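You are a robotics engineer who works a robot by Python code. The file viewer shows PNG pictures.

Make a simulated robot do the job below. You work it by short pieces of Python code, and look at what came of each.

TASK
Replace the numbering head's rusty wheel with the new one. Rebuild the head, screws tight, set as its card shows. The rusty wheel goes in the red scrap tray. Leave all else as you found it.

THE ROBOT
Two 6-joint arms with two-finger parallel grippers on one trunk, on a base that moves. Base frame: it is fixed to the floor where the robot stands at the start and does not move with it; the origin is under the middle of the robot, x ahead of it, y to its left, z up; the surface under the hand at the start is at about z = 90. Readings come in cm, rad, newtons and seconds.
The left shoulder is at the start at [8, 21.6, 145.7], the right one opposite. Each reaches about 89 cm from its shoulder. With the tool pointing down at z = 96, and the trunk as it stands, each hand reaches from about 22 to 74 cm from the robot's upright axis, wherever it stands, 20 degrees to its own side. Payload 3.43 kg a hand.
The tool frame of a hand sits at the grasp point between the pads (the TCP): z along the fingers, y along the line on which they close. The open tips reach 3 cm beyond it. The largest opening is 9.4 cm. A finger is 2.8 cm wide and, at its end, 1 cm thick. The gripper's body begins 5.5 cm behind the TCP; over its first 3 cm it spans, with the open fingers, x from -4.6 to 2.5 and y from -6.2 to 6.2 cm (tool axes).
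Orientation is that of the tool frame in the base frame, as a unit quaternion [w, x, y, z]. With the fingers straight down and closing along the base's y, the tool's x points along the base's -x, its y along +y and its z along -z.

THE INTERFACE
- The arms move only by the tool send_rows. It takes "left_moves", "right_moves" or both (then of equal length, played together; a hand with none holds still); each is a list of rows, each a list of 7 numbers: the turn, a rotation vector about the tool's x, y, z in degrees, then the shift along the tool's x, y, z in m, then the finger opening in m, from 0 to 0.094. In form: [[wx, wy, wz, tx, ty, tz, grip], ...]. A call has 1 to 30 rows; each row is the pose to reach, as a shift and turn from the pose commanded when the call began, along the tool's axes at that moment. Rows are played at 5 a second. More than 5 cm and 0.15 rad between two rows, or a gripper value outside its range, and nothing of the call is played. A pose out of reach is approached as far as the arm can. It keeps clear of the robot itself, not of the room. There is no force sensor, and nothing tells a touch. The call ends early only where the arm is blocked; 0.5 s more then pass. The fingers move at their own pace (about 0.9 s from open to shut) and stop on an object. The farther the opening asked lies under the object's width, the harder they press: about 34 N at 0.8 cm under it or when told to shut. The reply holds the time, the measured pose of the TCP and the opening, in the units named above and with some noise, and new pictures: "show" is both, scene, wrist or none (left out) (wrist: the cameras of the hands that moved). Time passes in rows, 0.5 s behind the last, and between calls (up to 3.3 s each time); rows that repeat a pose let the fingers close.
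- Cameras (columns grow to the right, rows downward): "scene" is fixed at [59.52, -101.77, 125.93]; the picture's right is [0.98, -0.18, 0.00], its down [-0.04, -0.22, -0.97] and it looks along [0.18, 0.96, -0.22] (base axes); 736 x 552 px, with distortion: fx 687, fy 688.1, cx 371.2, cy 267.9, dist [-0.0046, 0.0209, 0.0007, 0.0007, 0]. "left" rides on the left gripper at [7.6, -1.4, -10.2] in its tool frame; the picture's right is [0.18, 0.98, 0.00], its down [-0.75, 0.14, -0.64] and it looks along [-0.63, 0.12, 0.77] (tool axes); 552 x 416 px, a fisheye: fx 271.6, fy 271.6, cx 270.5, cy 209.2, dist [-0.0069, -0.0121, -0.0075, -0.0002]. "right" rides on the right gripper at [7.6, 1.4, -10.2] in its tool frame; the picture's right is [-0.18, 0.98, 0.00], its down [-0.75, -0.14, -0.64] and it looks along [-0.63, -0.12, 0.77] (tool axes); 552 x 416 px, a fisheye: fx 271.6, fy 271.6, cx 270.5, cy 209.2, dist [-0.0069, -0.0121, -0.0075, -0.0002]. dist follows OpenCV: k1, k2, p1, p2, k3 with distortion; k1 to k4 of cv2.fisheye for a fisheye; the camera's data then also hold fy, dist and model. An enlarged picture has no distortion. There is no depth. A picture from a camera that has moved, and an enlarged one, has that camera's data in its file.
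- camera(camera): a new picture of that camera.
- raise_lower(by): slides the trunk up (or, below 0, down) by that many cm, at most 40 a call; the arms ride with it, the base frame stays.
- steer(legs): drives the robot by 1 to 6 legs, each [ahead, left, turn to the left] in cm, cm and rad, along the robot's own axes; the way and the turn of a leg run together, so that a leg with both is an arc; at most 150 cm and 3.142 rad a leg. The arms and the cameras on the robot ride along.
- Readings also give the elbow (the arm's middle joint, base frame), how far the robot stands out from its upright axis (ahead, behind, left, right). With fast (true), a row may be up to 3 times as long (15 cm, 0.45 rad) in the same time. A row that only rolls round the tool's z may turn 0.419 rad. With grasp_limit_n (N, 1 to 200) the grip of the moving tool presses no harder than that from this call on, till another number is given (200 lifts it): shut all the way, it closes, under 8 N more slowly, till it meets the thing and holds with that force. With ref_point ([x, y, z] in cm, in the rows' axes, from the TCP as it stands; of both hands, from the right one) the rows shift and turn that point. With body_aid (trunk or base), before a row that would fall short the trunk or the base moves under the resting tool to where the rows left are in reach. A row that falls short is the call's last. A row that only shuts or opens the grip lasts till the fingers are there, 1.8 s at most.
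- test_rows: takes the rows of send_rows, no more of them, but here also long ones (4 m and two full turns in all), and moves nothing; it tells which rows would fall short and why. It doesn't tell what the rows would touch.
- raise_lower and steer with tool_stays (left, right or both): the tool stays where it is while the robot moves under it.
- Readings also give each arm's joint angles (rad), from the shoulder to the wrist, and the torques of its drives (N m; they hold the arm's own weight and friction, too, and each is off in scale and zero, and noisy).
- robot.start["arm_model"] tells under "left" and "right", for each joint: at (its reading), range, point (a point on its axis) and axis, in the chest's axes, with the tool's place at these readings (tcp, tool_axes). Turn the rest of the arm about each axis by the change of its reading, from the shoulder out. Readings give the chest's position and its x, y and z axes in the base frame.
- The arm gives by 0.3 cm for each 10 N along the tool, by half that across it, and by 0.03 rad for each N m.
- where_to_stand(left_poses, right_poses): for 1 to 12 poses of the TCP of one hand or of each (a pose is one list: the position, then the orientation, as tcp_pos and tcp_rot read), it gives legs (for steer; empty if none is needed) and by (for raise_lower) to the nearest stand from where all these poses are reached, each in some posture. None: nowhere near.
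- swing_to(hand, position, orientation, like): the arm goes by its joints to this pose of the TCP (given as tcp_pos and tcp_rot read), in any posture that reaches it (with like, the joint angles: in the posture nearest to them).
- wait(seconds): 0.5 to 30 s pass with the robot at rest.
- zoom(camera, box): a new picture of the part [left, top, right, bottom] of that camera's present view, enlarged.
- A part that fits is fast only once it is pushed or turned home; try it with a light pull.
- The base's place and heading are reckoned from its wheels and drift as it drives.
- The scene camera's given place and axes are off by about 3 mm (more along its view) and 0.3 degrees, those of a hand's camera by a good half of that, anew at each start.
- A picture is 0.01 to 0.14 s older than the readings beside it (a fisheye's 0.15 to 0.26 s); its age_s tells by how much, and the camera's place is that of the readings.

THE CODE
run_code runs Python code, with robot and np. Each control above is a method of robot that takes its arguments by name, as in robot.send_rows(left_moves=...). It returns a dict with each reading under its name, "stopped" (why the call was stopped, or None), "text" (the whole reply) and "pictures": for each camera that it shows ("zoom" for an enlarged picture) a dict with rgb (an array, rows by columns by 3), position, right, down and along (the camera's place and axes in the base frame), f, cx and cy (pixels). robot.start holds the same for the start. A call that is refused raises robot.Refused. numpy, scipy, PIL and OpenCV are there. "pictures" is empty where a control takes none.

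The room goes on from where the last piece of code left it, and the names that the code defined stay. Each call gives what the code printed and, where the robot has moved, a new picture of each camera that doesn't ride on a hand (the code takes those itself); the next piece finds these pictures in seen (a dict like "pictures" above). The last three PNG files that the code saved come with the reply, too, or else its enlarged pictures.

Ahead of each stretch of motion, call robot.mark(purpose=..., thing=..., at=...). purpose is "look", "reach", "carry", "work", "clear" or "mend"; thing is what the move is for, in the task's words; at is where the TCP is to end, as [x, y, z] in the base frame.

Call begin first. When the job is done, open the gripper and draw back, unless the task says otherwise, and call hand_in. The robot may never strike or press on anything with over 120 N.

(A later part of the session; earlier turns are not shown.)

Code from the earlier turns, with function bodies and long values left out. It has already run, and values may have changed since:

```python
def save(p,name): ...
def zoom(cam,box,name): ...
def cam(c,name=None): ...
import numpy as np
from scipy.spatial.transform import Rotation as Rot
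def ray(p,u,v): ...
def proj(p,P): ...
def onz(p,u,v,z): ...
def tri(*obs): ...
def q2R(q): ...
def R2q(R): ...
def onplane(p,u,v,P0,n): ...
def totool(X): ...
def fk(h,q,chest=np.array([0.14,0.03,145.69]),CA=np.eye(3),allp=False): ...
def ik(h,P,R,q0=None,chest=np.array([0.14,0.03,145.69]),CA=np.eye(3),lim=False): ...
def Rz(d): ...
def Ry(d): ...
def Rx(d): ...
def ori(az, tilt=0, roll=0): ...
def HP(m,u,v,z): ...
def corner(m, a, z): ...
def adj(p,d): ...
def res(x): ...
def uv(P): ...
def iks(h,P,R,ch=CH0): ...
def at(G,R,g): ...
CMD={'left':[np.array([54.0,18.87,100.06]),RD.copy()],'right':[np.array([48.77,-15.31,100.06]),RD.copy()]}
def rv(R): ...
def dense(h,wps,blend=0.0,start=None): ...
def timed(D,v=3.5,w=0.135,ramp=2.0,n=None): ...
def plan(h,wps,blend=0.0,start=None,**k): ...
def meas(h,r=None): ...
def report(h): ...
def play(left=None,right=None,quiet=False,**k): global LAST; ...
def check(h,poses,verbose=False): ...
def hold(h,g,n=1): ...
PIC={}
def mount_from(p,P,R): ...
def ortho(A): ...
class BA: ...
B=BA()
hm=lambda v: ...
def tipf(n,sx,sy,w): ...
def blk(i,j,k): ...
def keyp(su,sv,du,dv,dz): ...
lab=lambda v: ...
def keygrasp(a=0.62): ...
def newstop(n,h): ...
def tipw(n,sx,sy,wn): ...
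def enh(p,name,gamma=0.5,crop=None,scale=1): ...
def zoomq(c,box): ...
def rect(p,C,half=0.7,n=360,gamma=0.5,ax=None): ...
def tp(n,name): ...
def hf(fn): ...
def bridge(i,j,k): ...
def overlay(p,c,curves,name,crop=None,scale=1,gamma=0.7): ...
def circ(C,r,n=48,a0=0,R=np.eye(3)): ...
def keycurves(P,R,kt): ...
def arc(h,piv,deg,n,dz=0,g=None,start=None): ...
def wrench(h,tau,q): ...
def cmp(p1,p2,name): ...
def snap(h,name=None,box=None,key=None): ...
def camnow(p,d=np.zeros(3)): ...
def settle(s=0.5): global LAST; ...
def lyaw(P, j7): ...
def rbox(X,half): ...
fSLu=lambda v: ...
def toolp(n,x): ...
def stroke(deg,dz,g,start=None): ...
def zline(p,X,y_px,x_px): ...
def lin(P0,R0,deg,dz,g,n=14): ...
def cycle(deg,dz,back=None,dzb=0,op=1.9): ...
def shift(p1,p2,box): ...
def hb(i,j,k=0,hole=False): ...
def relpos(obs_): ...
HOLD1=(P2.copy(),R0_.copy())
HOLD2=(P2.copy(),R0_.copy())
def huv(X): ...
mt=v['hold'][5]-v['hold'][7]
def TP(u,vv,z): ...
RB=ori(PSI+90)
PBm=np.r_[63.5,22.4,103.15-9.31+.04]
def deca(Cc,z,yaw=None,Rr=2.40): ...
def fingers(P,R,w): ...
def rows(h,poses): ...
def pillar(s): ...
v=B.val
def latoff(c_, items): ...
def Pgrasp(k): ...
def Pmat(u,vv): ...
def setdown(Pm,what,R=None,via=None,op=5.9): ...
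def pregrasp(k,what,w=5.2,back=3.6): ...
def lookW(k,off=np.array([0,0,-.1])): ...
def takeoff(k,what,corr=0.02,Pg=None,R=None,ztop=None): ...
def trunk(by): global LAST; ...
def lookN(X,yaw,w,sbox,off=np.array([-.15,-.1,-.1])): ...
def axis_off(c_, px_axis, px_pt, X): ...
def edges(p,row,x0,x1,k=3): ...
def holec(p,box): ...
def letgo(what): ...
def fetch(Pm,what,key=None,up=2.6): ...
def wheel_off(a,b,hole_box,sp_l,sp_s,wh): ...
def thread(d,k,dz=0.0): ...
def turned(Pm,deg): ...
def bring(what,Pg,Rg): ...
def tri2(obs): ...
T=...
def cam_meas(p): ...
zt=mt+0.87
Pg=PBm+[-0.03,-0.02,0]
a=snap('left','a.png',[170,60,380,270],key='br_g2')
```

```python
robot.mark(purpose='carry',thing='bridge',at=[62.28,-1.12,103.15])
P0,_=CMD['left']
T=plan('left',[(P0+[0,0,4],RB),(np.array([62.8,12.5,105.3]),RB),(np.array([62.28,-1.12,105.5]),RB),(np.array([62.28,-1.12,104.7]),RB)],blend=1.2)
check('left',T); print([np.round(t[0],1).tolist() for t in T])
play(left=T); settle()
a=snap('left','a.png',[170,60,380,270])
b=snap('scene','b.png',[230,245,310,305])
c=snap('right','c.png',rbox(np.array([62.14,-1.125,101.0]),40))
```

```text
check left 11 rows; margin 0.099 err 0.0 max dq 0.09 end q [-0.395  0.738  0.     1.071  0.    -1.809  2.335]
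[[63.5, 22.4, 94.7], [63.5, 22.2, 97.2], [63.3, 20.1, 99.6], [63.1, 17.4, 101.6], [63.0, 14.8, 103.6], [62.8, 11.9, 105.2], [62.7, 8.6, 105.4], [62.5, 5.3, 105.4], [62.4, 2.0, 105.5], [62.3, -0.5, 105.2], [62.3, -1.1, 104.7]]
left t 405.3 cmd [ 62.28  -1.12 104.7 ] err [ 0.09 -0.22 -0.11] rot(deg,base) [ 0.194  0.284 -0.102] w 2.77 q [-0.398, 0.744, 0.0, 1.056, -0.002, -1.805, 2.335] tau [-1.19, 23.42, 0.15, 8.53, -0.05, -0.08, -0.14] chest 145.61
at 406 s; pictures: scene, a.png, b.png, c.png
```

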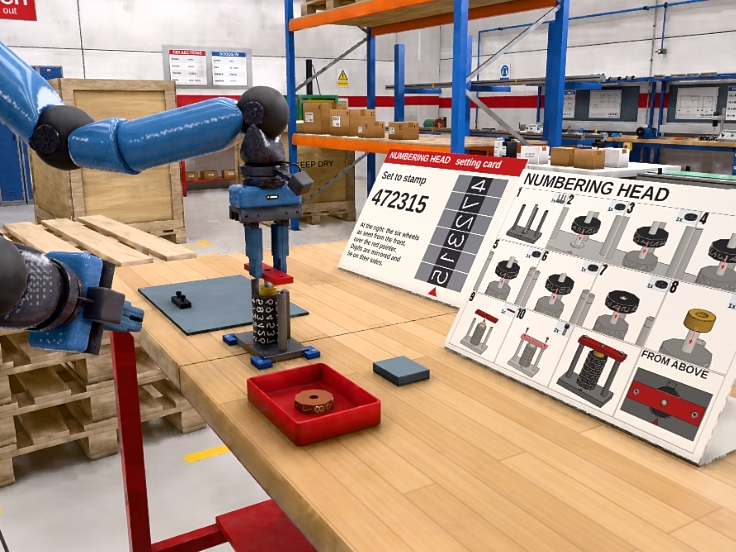

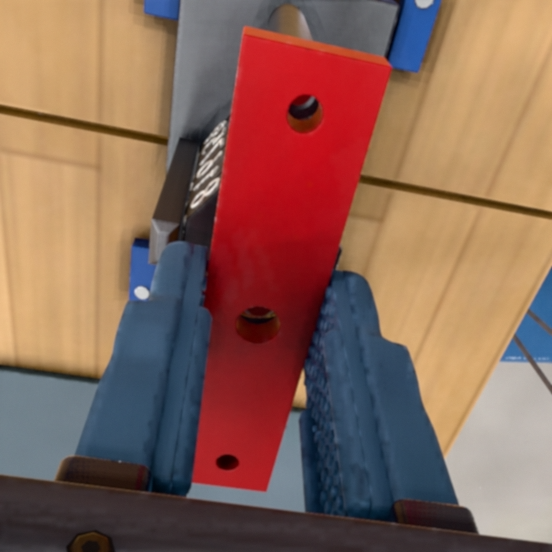

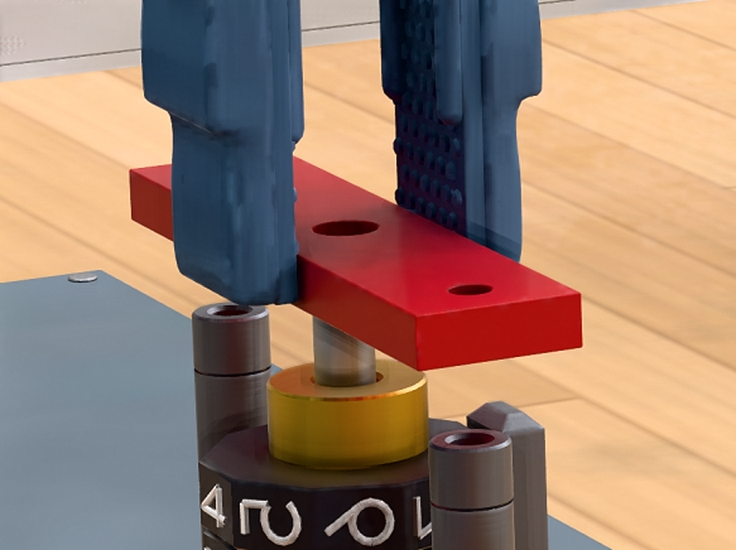

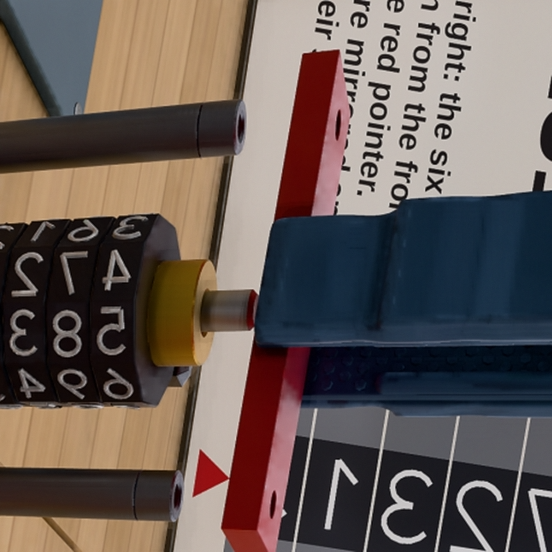

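```python
P0,R0=CMD['left']
P1=P0+[-0.05,0.03,-0.3]
play(left=[(P0+(P1-P0)*t,R0,0.) for t in (.5,1.)]); settle()
a=snap('left','a.png',[170,60,380,270])
b=snap('scene','b.png',[230,245,310,305])
c=snap('right','c.png',rbox(np.array([62.14,-1.125,101.0]),40))
print(meas('left')[0])
```

```text
left t 406.7 cmd [ 62.23  -1.09 104.4 ] err [ 0.02 -0.1  -0.12] rot(deg,base) [ 0.194  0.283 -0.197] w 2.77 q [-0.398, 0.737, 0.0, 1.063, -0.002, -1.803, 2.335] tau [-2.08, 23.31, -0.2, 7.96, -0.13, -0.05, -0.07] chest 145.61
[ 62.24  -1.2  104.28]
at 407 s; pictures: scene, a.png, b.png, c.png
```

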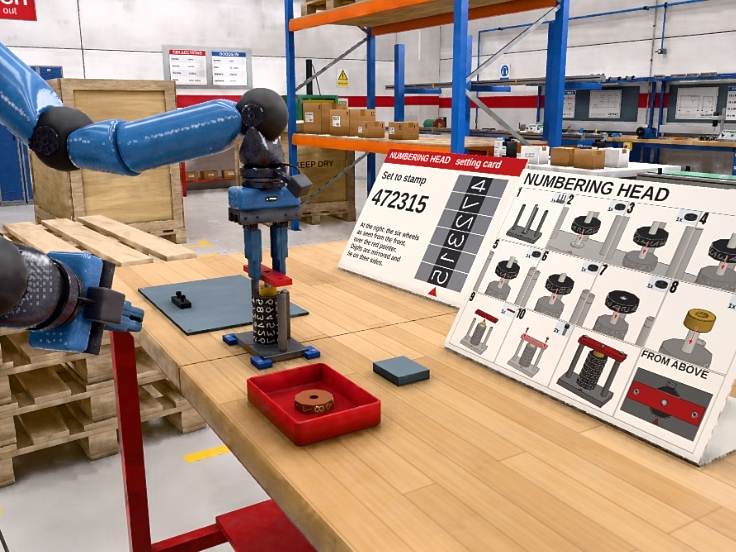

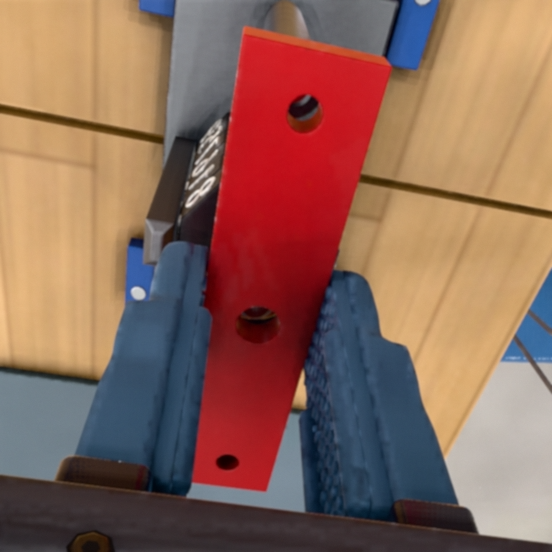

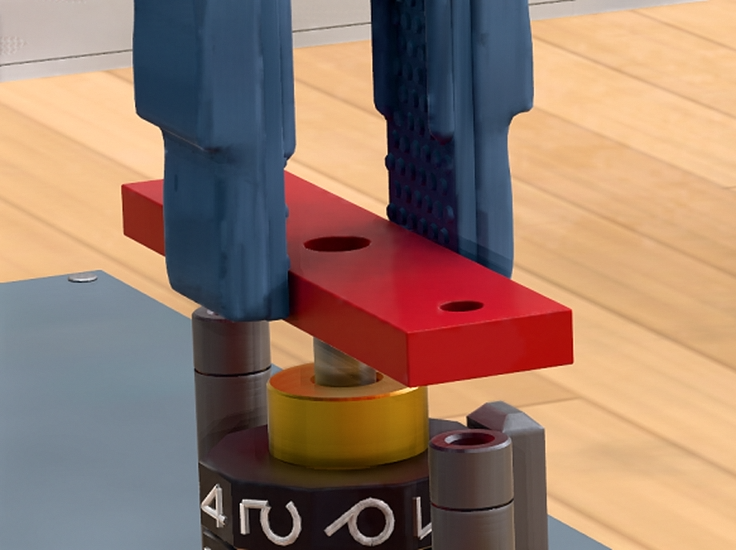

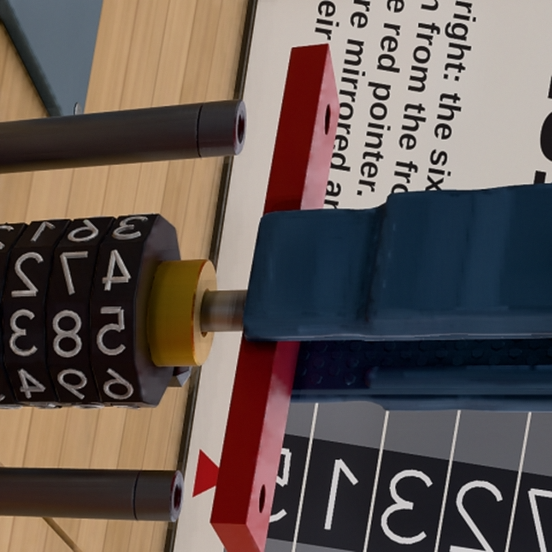

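```python
P0,R0=CMD['left']
play(left=[(P0+[0.03,0,dz],R0,0.) for dz in (-0.15,-0.3,-0.5,-0.75,-1.0,-1.2)]); settle()
a=snap('left','a.png',[170,60,380,270])
b=snap('scene','b.png',[230,245,310,305])
c=snap('right','c.png',rbox(np.array([62.14,-1.125,101.0]),40))
print(meas('left')[0])
```

```text
left t 408.6 cmd [ 62.26  -1.09 103.2 ] err [ 0.01 -0.07 -0.21] rot(deg,base) [ 0.194  0.283 -0.197] w 2.77 q [-0.396, 0.731, 0.0, 1.033, 0.0, -1.768, 2.334] tau [-1.71, 22.76, -0.28, 7.81, -0.14, -0.03, -0.07] chest 145.61
[ 62.27  -1.16 102.99]
at 409 s; pictures: scene, a.png, b.png, c.png
```

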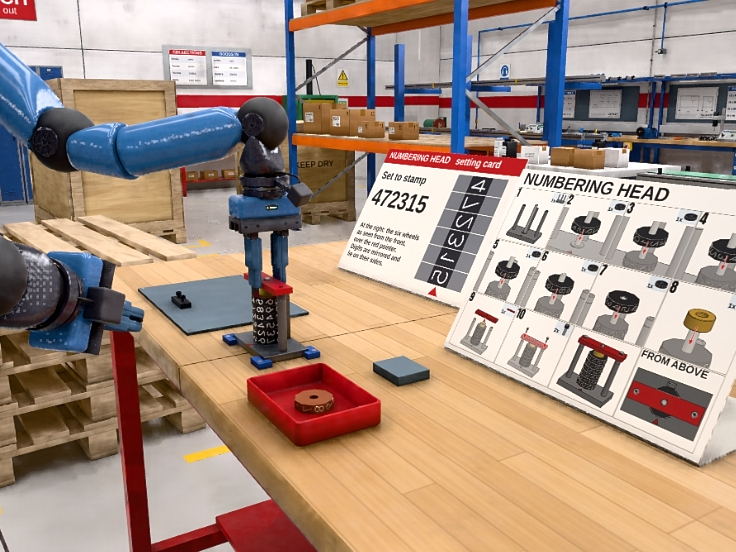

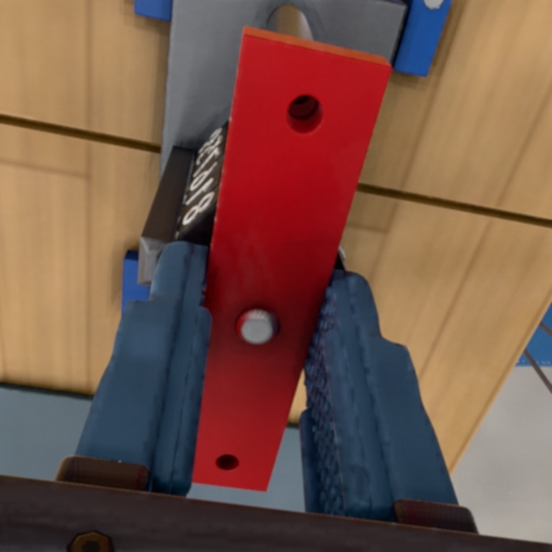

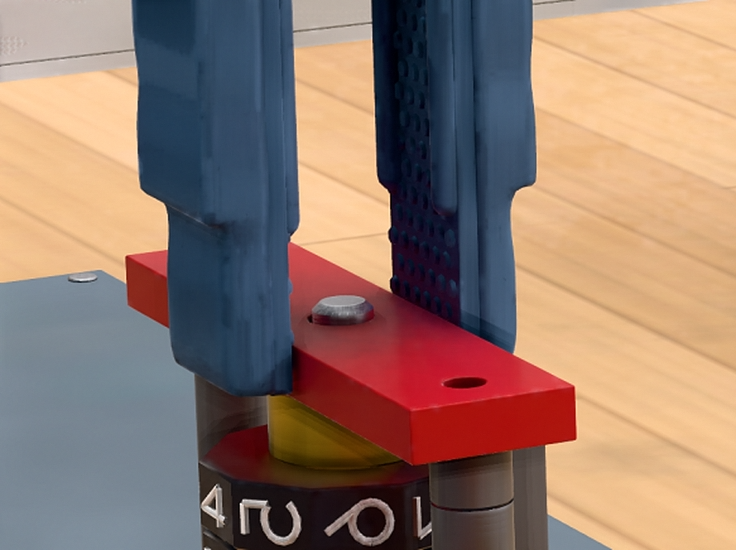

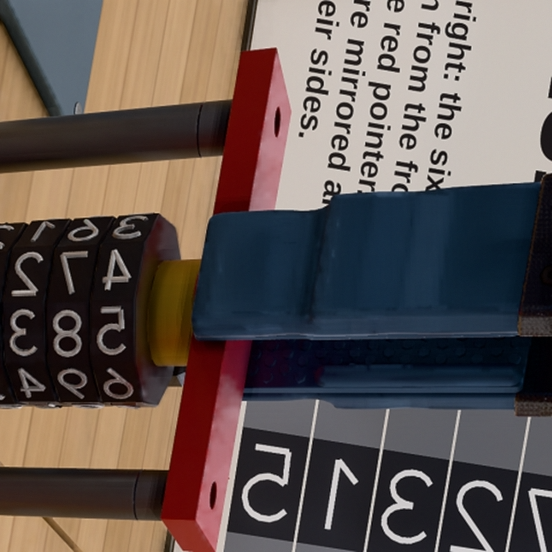

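```python
for k in ['hold_s','h1s','h2s','h1l','h2l','s1f','s1s','s2f','s2s']:
    p=PIC[k]; print(k,p['f'],p['cx'],p['cy'],p.get('cmd',[None])[0], p.get('meas',[None])[0])
b=snap('scene','b.png',[162,282,200,311])
save(PIC['h2s'],'a.png'); save(PIC['h2l'],'c.png')
```

```text
hold_s 10652.3 3296.5 -244.6 None None
h1s 10652.3 3366.3 -121.1 None None
h2s 10652.3 3318.9 -151.8 None None
h1l 2059.2 279.9 659.7 [46.469 25.549 96.581] [46.44 25.47 96.45]
h2l 2059.2 279.9 659.7 [47.588 22.807 96.631] [47.71 22.73 96.54]
s1f 1281.1 278.4 522.9 [ 60.403   3.386 104.98 ] [ 60.37   3.31 104.99]
s1s 6309.3 1343.6 301.7 None None
s2f 1281.1 278.4 522.9 [ 63.92   -5.649 104.96 ] [ 63.96  -5.55 104.83]
s2s 7883.8 1392.0 205.5 None None
at 409 s; pictures: b.png, a.png, c.png
```

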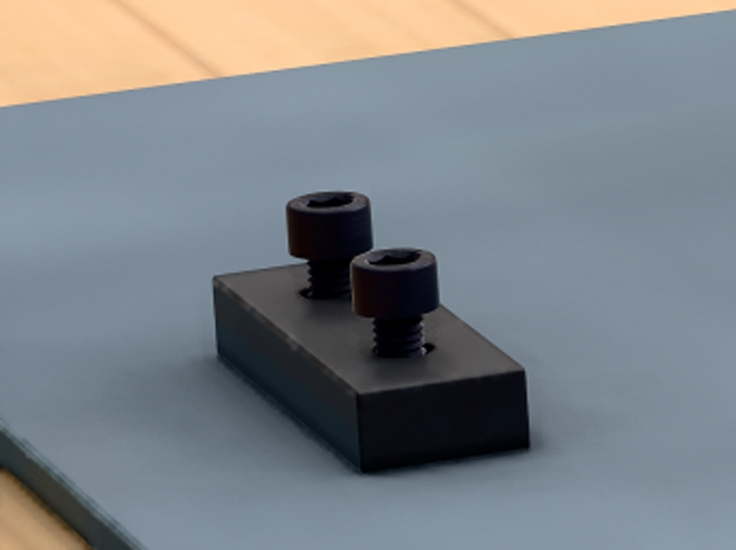

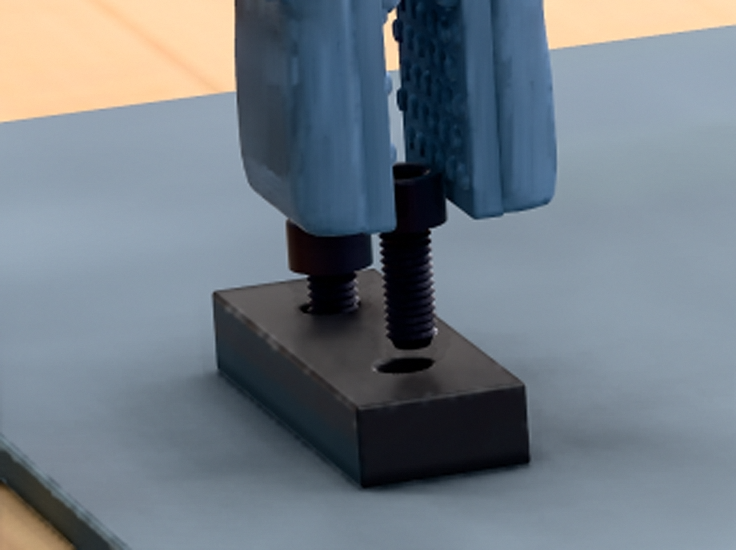

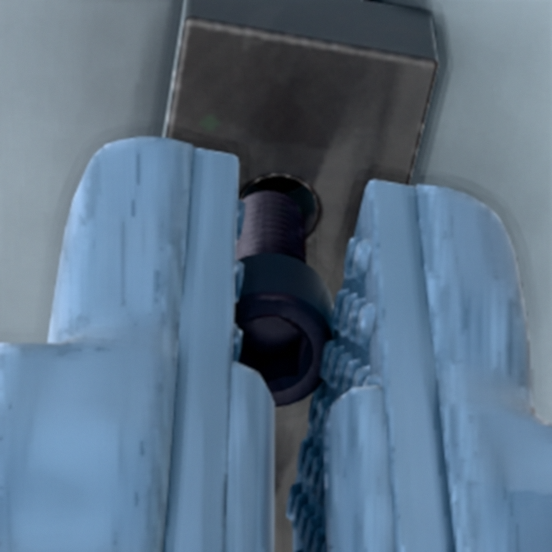

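```python
cb=B.camof(v,b,'scene')
hb=onz(cb,403,349,91.66); print('hole',hb)
for px in ((394,257),(328,200)):
    print(onplane(cb,*px,np.array([47.55,22.75,0]) if px[0]>350 else np.array([46.47,25.55,0]),np.array([0,1.,0])))
print(HOLD2[0],HOLD1[0])
P0,R0=CMD['left']
Ph=np.array([47.50,22.80,96.2])
T=plan('left',[(P0+[0.03,0,1.7],R0,3.8),(np.array([59,5,104.9]),R0,3.0),(np.array([53,17,100.5]),R0,2.0),(Ph+[0,0,1.2],R0,2.0),(Ph,R0,2.0)],blend=1.0,start=(P0+[0.03,0,-0.03],R0,3.8))
check('left',T); print([(np.round(t[0],1).tolist(),round(t[2],2)) for t in T])
```

```text
hole [47.519 22.858 91.66 ]
[47.495 22.75  92.811]
[46.508 25.55  92.81 ]
[47.486 22.849 95.446] [46.545 25.607 95.381]
check left 11 rows; margin 0.035 err 0.0 max dq 0.14 end q [ 0.032  0.127  0.     1.766 -0.    -1.893  1.908]
[([62.2, -1.0, 104.0], 3.78), ([61.1, 1.0, 104.9], 3.52), ([59.5, 4.1, 104.9], 3.12), ([57.9, 7.1, 104.1], 2.82), ([56.4, 10.1, 103.0], 2.57), ([55.0, 13.1, 101.9], 2.33), ([53.5, 16.0, 100.8], 2.08), ([51.5, 18.6, 99.6], 2.0), ([49.2, 21.0, 98.4], 2.0), ([47.7, 22.6, 97.0], 2.0), ([47.5, 22.8, 96.2], 2.0)]
at 409 s; pictures: none, as the robot has not moved
```

```python
robot.mark(purpose='clear',thing='bridge',at=[62.29,-1.09,104.9])
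play(left=[(P0+[0.03,0,-0.04],R0,0.),(P0+[0.03,0,-0.04],R0,3.8)],quiet=True)
robot.mark(purpose='reach',thing='right screw',at=[47.5,22.8,95.3])
T=plan('left',[(P0+[0.03,0,1.9],R0),(np.array([59,5,104.7]),R0),(np.array([53,17,100.2]),R0),(Ph+[0,0,1.2],R0),(Ph,R0)],blend=0.9)
T=[(p,r,3.8 if i<3 else 2.0) for i,(p,r,g) in enumerate(T)]
check('left',T)
play(left=T); settle()
a=snap('left','a.png',[235,115,308,188])
b=snap('scene','b.png',[162,276,208,311])
c=snap('scene','c.png',[230,245,310,305])
```

```text
check left 12 rows; margin 0.043 err 0.0 max dq 0.13 end q [ 0.032  0.127  0.     1.766 -0.    -1.893  1.908]
left t 412.8 cmd [47.5 22.8 96.2] err [ 0.05 -0.05 -0.09] rot(deg,base) [ 0.03  -0.159 -0.356] w 1.98 q [0.033, 0.124, 0.0, 1.768, 0.0, -1.888, 1.904] tau [-1.54, 11.82, -0.33, 6.81, -0.22, -0.05, 0.0] chest 145.61
at 413 s; pictures: scene, a.png, b.png, c.png
```

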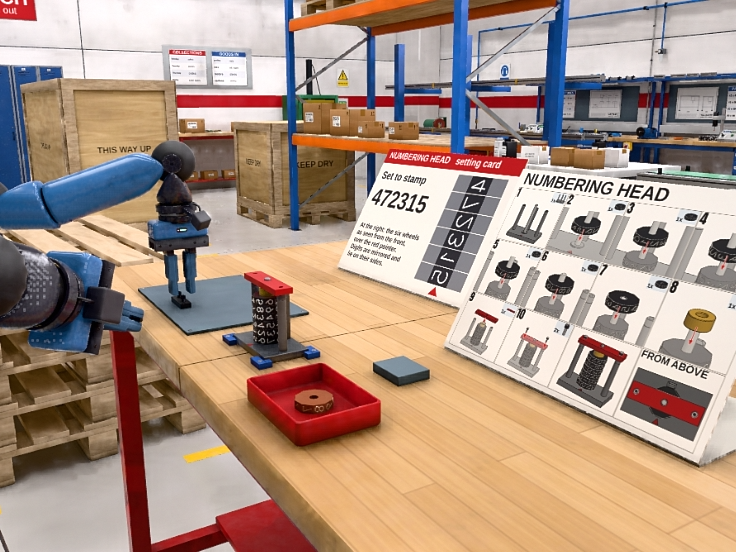

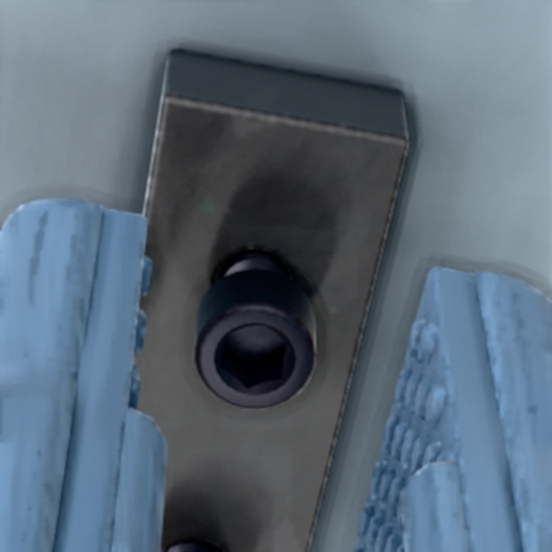

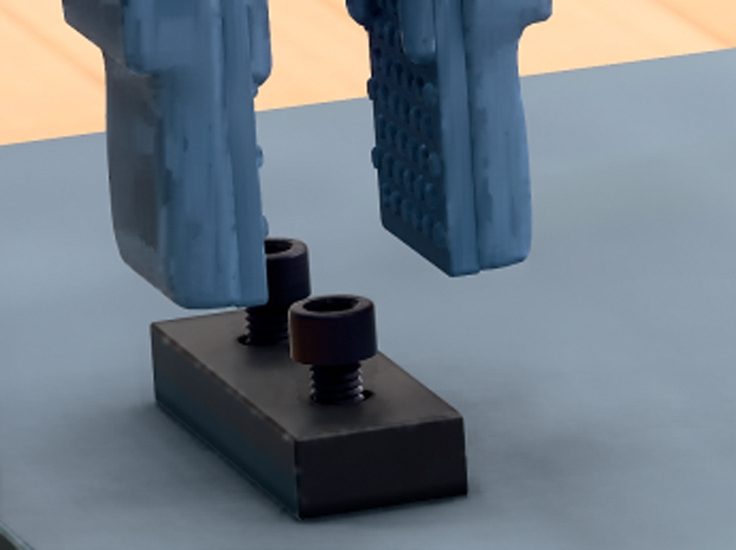

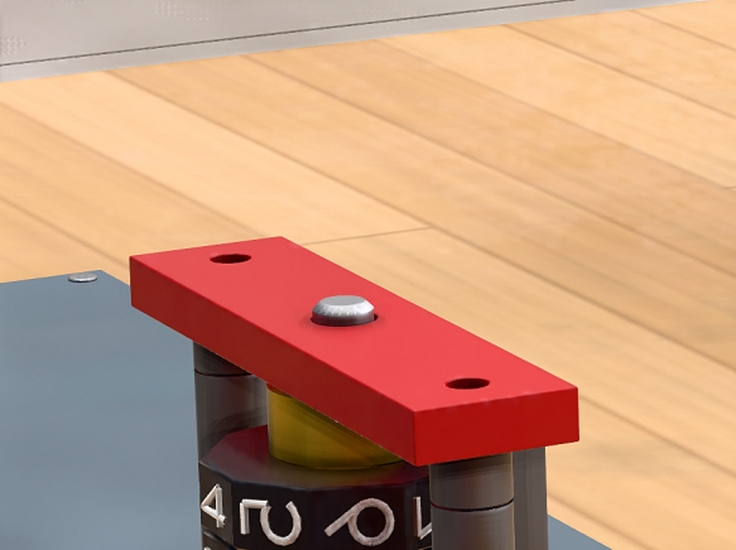

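```python
cb=B.camof(v,b,'scene')
for cm,Pq in ((camnow(a),a['cmd'][0]),(cam_meas(a),a['meas'][0])):
    top=onz(cm,256,356,92.81); hole=onz(cm,253,283,91.66)
    print('top',top,top-Pq,'hole',hole, 'dia',np.linalg.norm(onz(cm,196,350,92.81)-onz(cm,315,366,92.81)), 'tri',tri2([(cm,(256,356)),(cb,(331,303))]))
# reference: earlier held screw in the tool frame
p=PIC['h2l']; cm=camnow(p); o_,r_=ray(cm,280,348); Pq,Rq=p['cmd']
for zz in (2.2,2.3,2.4):
    print(zz, Rq.T@(onz(cm,280,348,Pq[2]-zz)-Pq))
# tool axis in this picture
cm=camnow(a); print([np.round(proj(cm,a['cmd'][0]+[0,0,-d]),1) for d in (2.3,3.3,4.45)])
```

```text
top [47.565 22.713 92.81 ] [ 0.065 -0.087 -3.39 ] hole [47.616 22.692 91.66 ] dia 0.9658459467474184 tri [47.526 22.713 92.819]
top [47.622 22.624 92.81 ] [ 0.082 -0.116 -3.33 ] hole [47.672 22.605 91.66 ] dia 0.9616090333917496 tri [47.561 22.618 92.837]
2.2 [0.331 0.03  2.2  ]
2.3 [0.271 0.041 2.3  ]
2.4 [0.212 0.052 2.4  ]
[array([256.4, 440.3]), array([257.1, 373.5]), array([257.9, 304.4])]
at 413 s; pictures: none, as the robot has not moved
```

```python
P0,R0=CMD['left']
Pg=np.array([47.56,22.74,95.27])
play(left=[(Pg+[0,0,0.45],R0,2.0),(Pg,R0,2.0),(Pg,R0,0.)])
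a=snap('left','a.png',[235,115,308,188],key='g2l')
b=snap('scene','b.png',[162,276,208,311])
```

```text
left t 414.6 cmd [47.56 22.74 95.27] err [ 0.08  0.09 -0.1 ] rot(deg,base) [ 0.189 -0.13  -0.356] w 0.81 q [0.028, 0.122, 0.0, 1.74, 0.0, -1.861, 1.908] tau [-1.68, 12.35, -0.5, 7.31, -0.09, -0.09, -0.17] chest 145.61
at 415 s; pictures: scene, a.png, b.png
```

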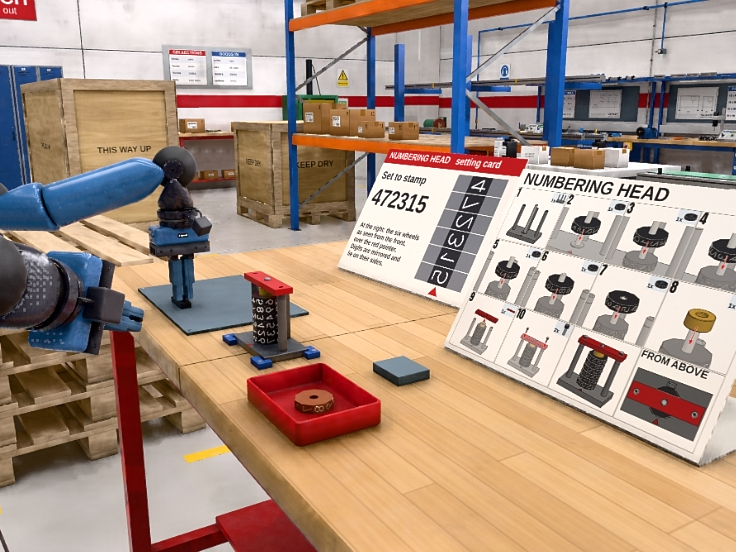

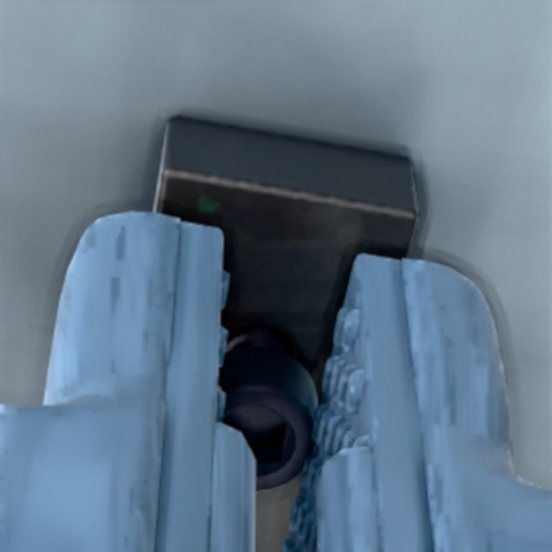

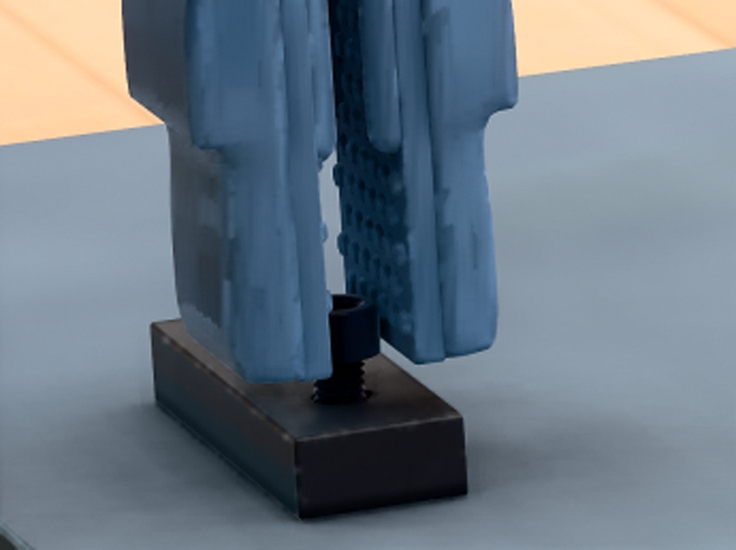

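```python
P0,R0=CMD['left']
Ph=np.array([64.05,-5.73,105.85])
y0=lyaw(Ph,2.86); print(y0)
Rh=ori(y0)
def tiltR(R,deg):  # lean the fingers outward (away from the shoulder) a little
    ax=np.array([0,-1.,0]); return Rot.from_rotvec(np.radians(deg)*ax).as_matrix()@R
T=plan('left',[(P0+[0,0,2.6],R0),(np.array([53,17,101.5]),tiltR(ori(118),3)),(np.array([59.5,6,106.4]),tiltR(ori(128),3)),(Ph+[0,0,0.75],Rh),(Ph,Rh)],blend=0.6)
check('left',T); print([np.round(t[0],1).tolist() for t in T])
```

```text
137.90980951316803
check left 13 rows; margin 0.039 err 0.0 max dq 0.17 end q [-0.453  0.886  0.     0.826  0.    -1.711  2.86 ]
[[47.6, 22.7, 96.1], [48.2, 22.1, 98.3], [50.4, 19.8, 99.7], [52.5, 17.5, 101.2], [54.2, 14.9, 102.4], [55.9, 12.1, 103.7], [57.5, 9.4, 104.9], [59.1, 6.6, 106.1], [60.5, 3.5, 106.4], [61.7, 0.3, 106.5], [62.9, -2.9, 106.6], [63.9, -5.3, 106.5], [64.0, -5.7, 105.8]]
at 415 s; pictures: none, as the robot has not moved
```

```python
robot.mark(purpose='carry',thing='right screw',at=list(Ph))
def carry_from_holder(Ph,Rh,ymid):
    P0,R0=CMD['left']
    T=[(P0+[0,0,0.6],R0,0.),(P0+[0,0,1.7],R0,0.)]
    T+=plan('left',[(P0+[0,0,2.8],R0),(np.array([53,17,101.5]),tiltR(ori(ymid[0]),3)),(np.array([59.0,7,106.4]),tiltR(ori(ymid[1]),3)),(Ph+[0,0,0.75],Rh),(Ph,Rh)],blend=0.6,start=T[-1])
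    return T
T=carry_from_holder(Ph,Rh,(118,128)); check('left',T)
play(left=T); settle()
a=snap('left','a.png',[225,100,325,200])
b=snap('scene','b.png',[255,258,305,296])
c=snap('right','c.png',rbox(np.array([63.95,-5.7,101.3]),20))
print(meas('left')[0])
```

```text
check left 15 rows; margin 0.033 err 0.0 max dq 0.16 end q [-0.453  0.886  0.     0.826  0.    -1.711  2.86 ]
left t 418.1 cmd [ 64.05  -5.73 105.85] err [ 0.   -0.02 -0.23] rot(deg,base) [0.255 0.025 0.147] w 0.81 q [-0.454, 0.885, 0.0, 0.822, -0.002, -1.709, 2.861] tau [-1.69, 23.71, -0.96, 7.67, -0.1, -0.14, -0.14] chest 145.61
[ 64.04  -5.76 105.62]
at 419 s; pictures: scene, a.png, b.png, c.png
```

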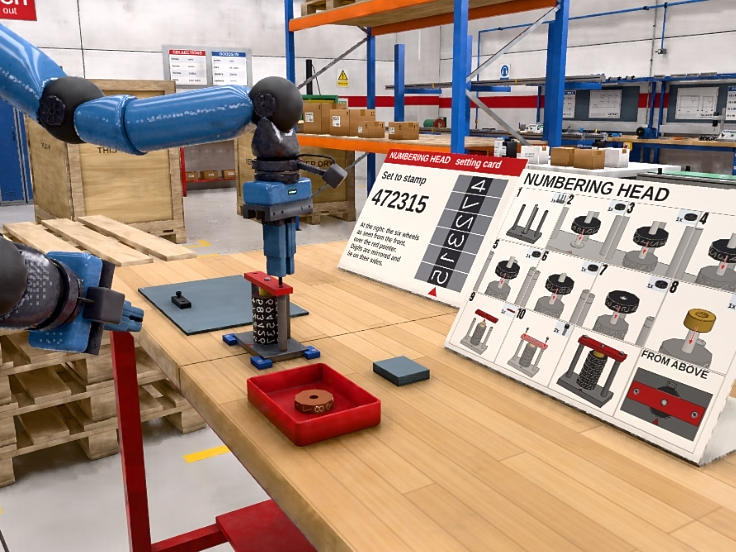

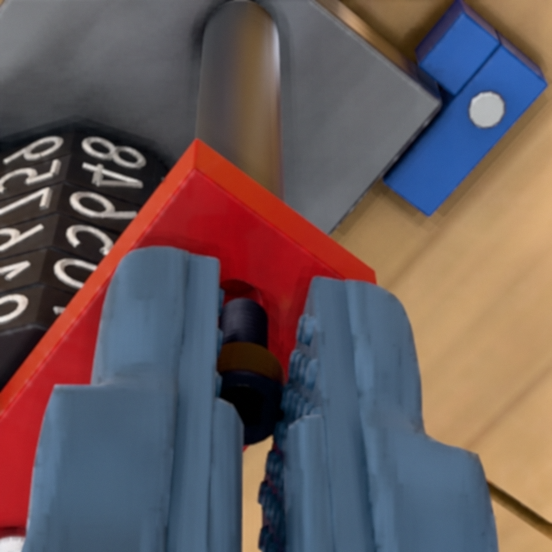

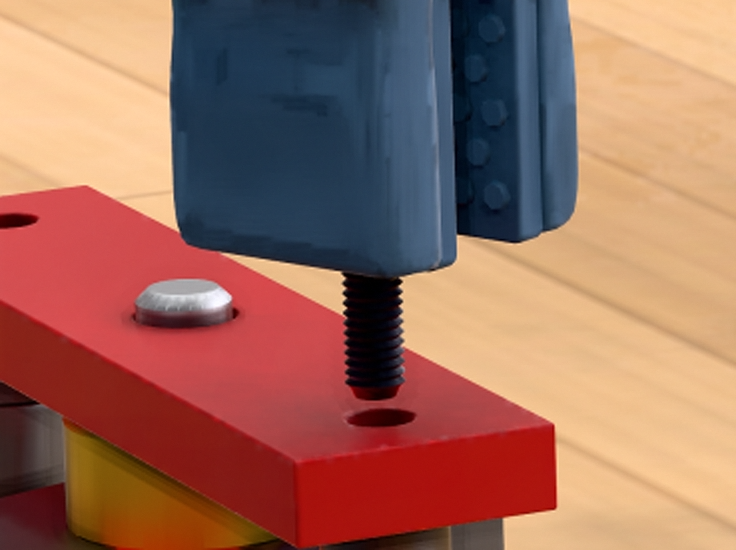

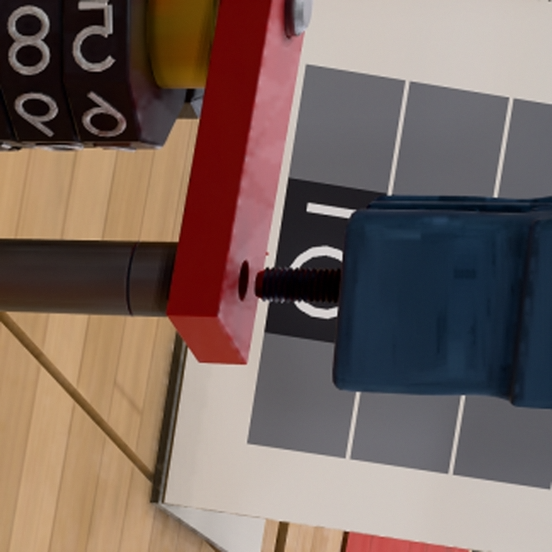

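```python
ca=camnow(a); cc_=camnow(c); cb=B.camof(v,b,'scene')
X=np.array([63.97,-5.68,100.88])
d,res=relpos([(cb,(375.5,394),(382,417),X),(cc_,(259,284),(243.5,280),X)]); print(d,res)
print(axis_off(ca,(241,302),(245,318),X))
print(tri2([(cb,(382,417)),(cc_,(243.5,280))]))
```

```text
[-0.062 -0.13   0.281] [ 0.025 -0.832 -1.412  0.06 ]
(array([-0.534, -0.845]), 0.0501236835151615)
[ 63.949  -5.634 100.901]
at 419 s; pictures: none, as the robot has not moved
```

```python
P0,R0=CMD['left']
P1=P0+[0.04,0.07,-0.15]
play(left=[(P1,R0,0.)]); settle()
a=snap('left','a.png',[225,100,325,200])
b=snap('scene','b.png',[255,258,305,296])
c=snap('right','c.png',rbox(np.array([63.95,-5.7,101.3]),20))
print(meas('left')[0])
```

```text
left t 419.0 cmd [ 64.09  -5.66 105.7 ] err [-0.08  0.18 -0.26] rot(deg,base) [ 0.255  0.025 -0.001] w 0.81 q [-0.452, 0.883, 0.0, 0.82, -0.002, -1.705, 2.857] tau [-1.32, 24.26, 0.39, 6.71, -0.14, 0.13, -0.14] chest 145.61
[ 64.01  -5.48 105.44]
at 420 s; pictures: scene, a.png, b.png, c.png
```

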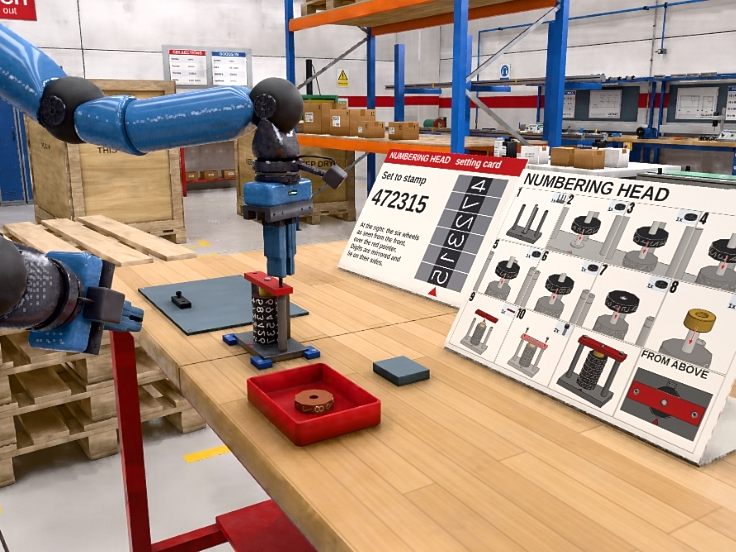

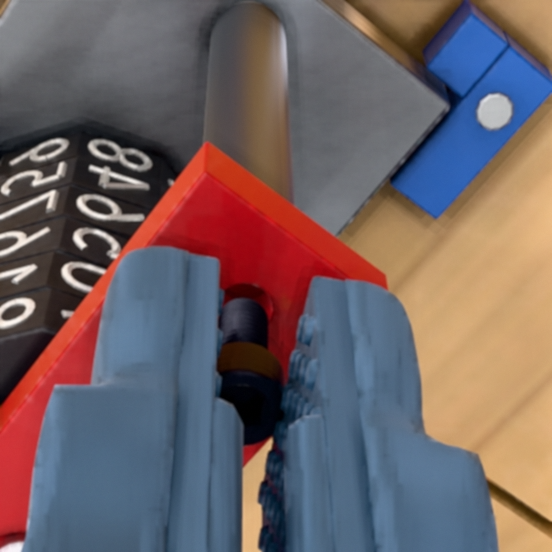

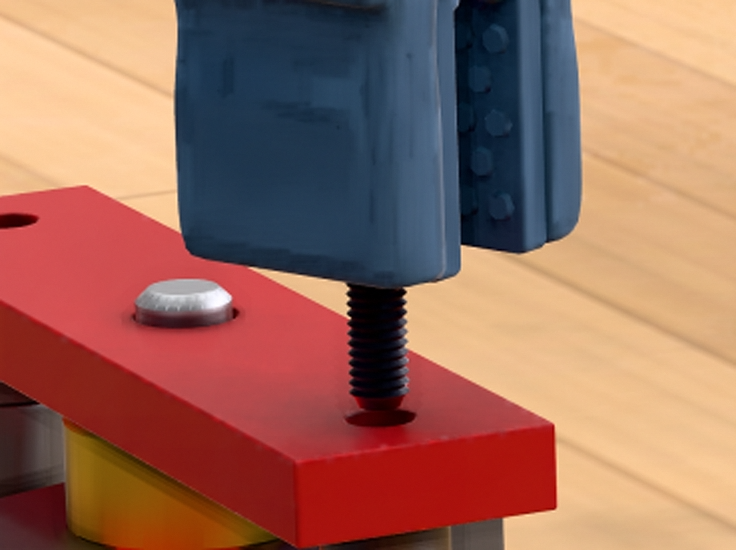

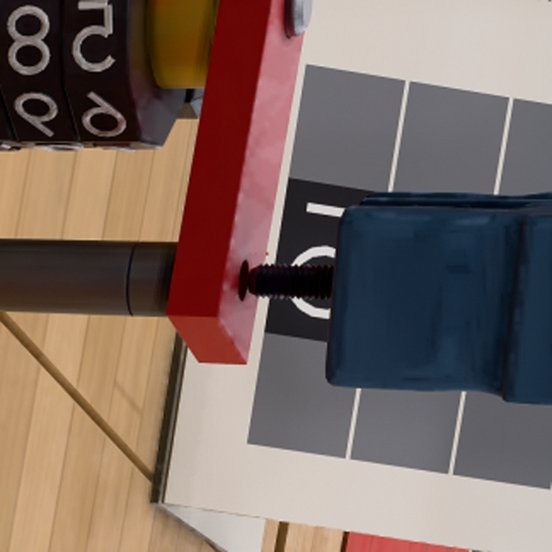

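```python
P0,R0=CMD['left']
play(left=[(np.r_[P0[:2],z],R0,0.) for z in (105.5,105.25,105.0,104.75,104.55)]); settle()
a=snap('left','a.png',[225,100,325,200])
b=snap('scene','b.png',[255,258,305,296])
c=snap('right','c.png',rbox(np.array([63.95,-5.7,101.3]),20))
print(meas('left')[0])
```

```text
left t 420.8 cmd [ 64.09  -5.66 104.55] err [ 0.08 -0.06 -0.15] rot(deg,base) [ 0.255  0.025 -0.001] w 0.81 q [-0.452, 0.883, 0.0, 0.785, -0.002, -1.67, 2.857] tau [-1.29, 23.66, -0.1, 6.51, -0.05, 0.25, -0.16] chest 145.61
[ 64.17  -5.72 104.4 ]
at 421 s; pictures: scene, a.png, b.png, c.png
```

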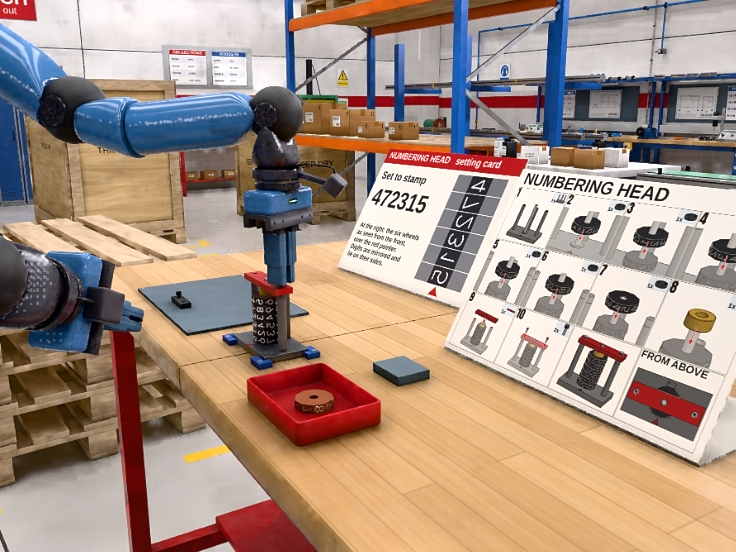

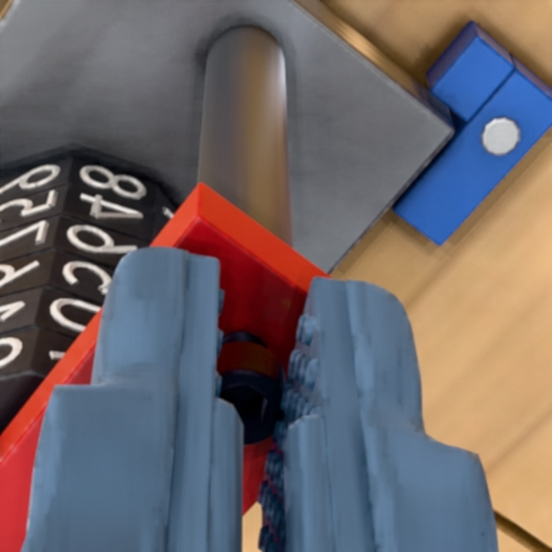

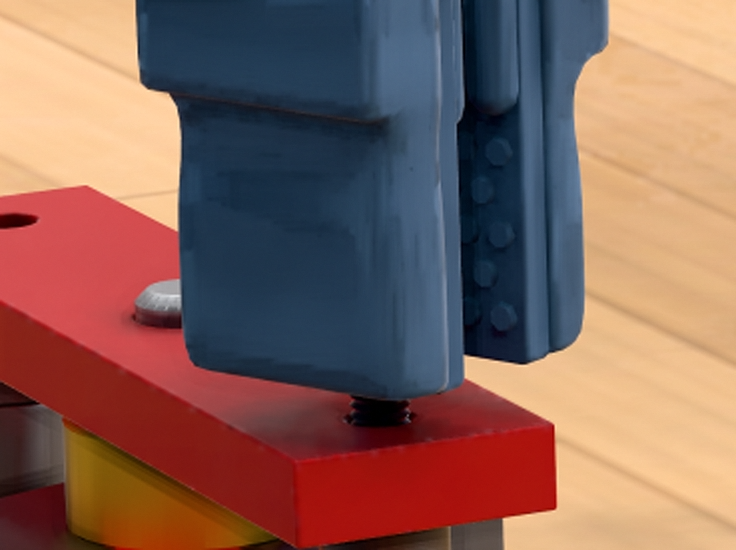

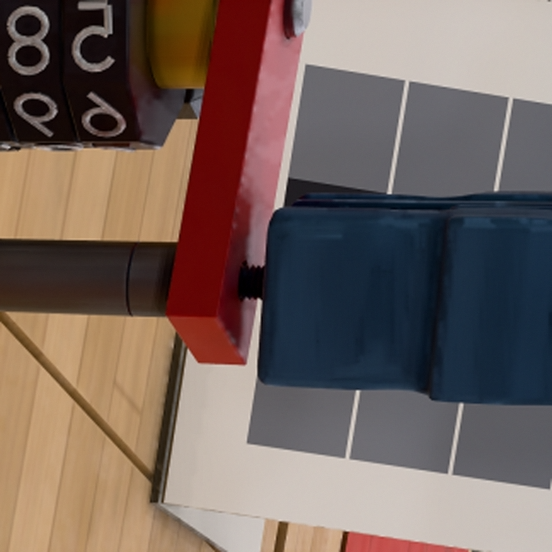

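```python
robot.mark(purpose='work',thing='right screw',at=[64.09,-5.66,104.0])
P0,R0=CMD['left']
play(left=lin(P0,R0,-330,-0.2,0.,n=14))
b=snap('scene','b.png',[255,258,305,296])
c=snap('right','c.png',rbox(np.array([63.95,-5.7,101.3]),20))
```

```text
left t 424.6 cmd [ 64.09  -5.66 104.35] err [-0.01 -0.04  0.04] rot(deg,base) [ 0.138  0.216 -0.312] w 0.81 q [-0.45, 0.885, 0.0, 0.78, 0.0, -1.667, -2.906] tau [-2.27, 23.26, -0.6, 6.86, 0.03, 0.32, -0.11] chest 145.61
at 425 s; pictures: scene, b.png, c.png
```

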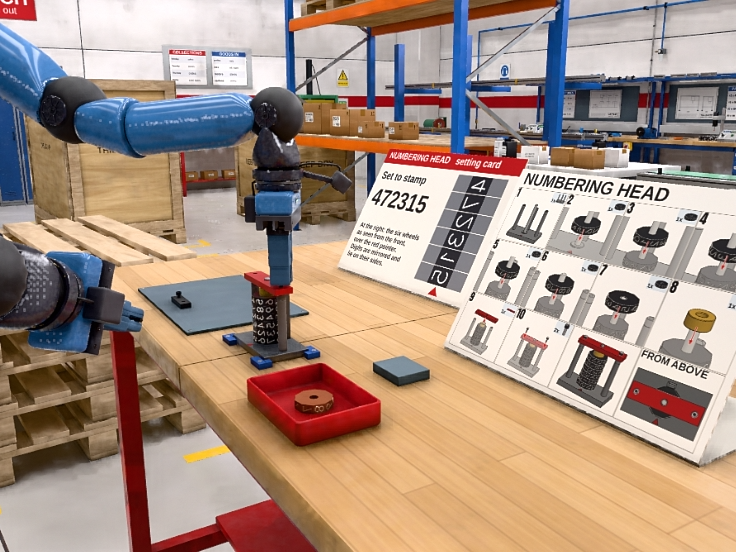

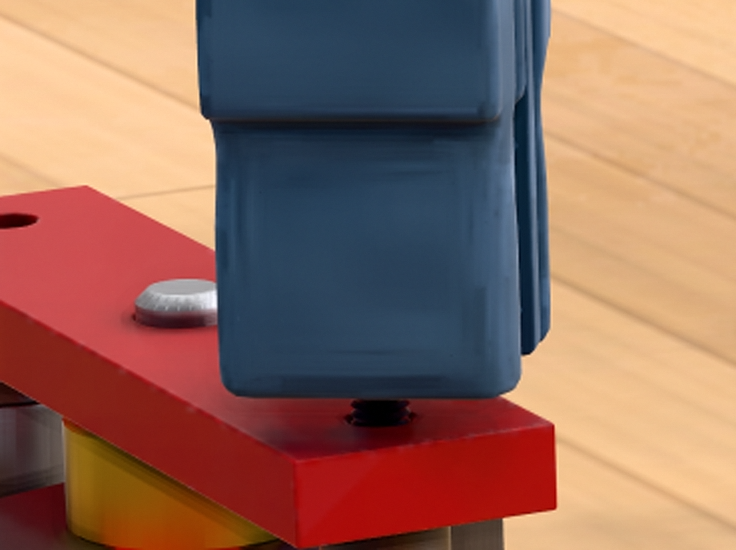

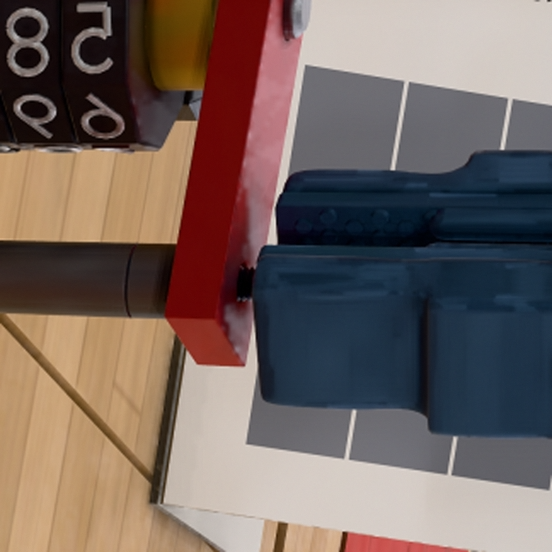

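```python
def yaw_of(R): return np.degrees(np.arctan2(-R[1,0],-R[0,0]))
P0,R0=CMD['left']; print(yaw_of(R0))
T=[(P0,R0,1.9)]+lin(P0,R0,94,0.03,1.9,n=4)
play(left=T)
b=snap('scene','b.png',[255,258,305,296],key='tr1')
a=snap('left','a.png',[225,100,325,200])
```

```text
167.90980951316806
left t 426.5 cmd [ 64.09  -5.66 104.38] err [ 0.05 -0.04 -0.13] rot(deg,base) [-0.087 -0.075 -0.098] w 1.91 q [-0.45, 0.881, 0.0, 0.784, 0.002, -1.663, -1.262] tau [-0.38, 23.13, -0.52, 7.11, -0.19, -0.2, -0.1] chest 145.61
at 426 s; pictures: scene, b.png, a.png
```

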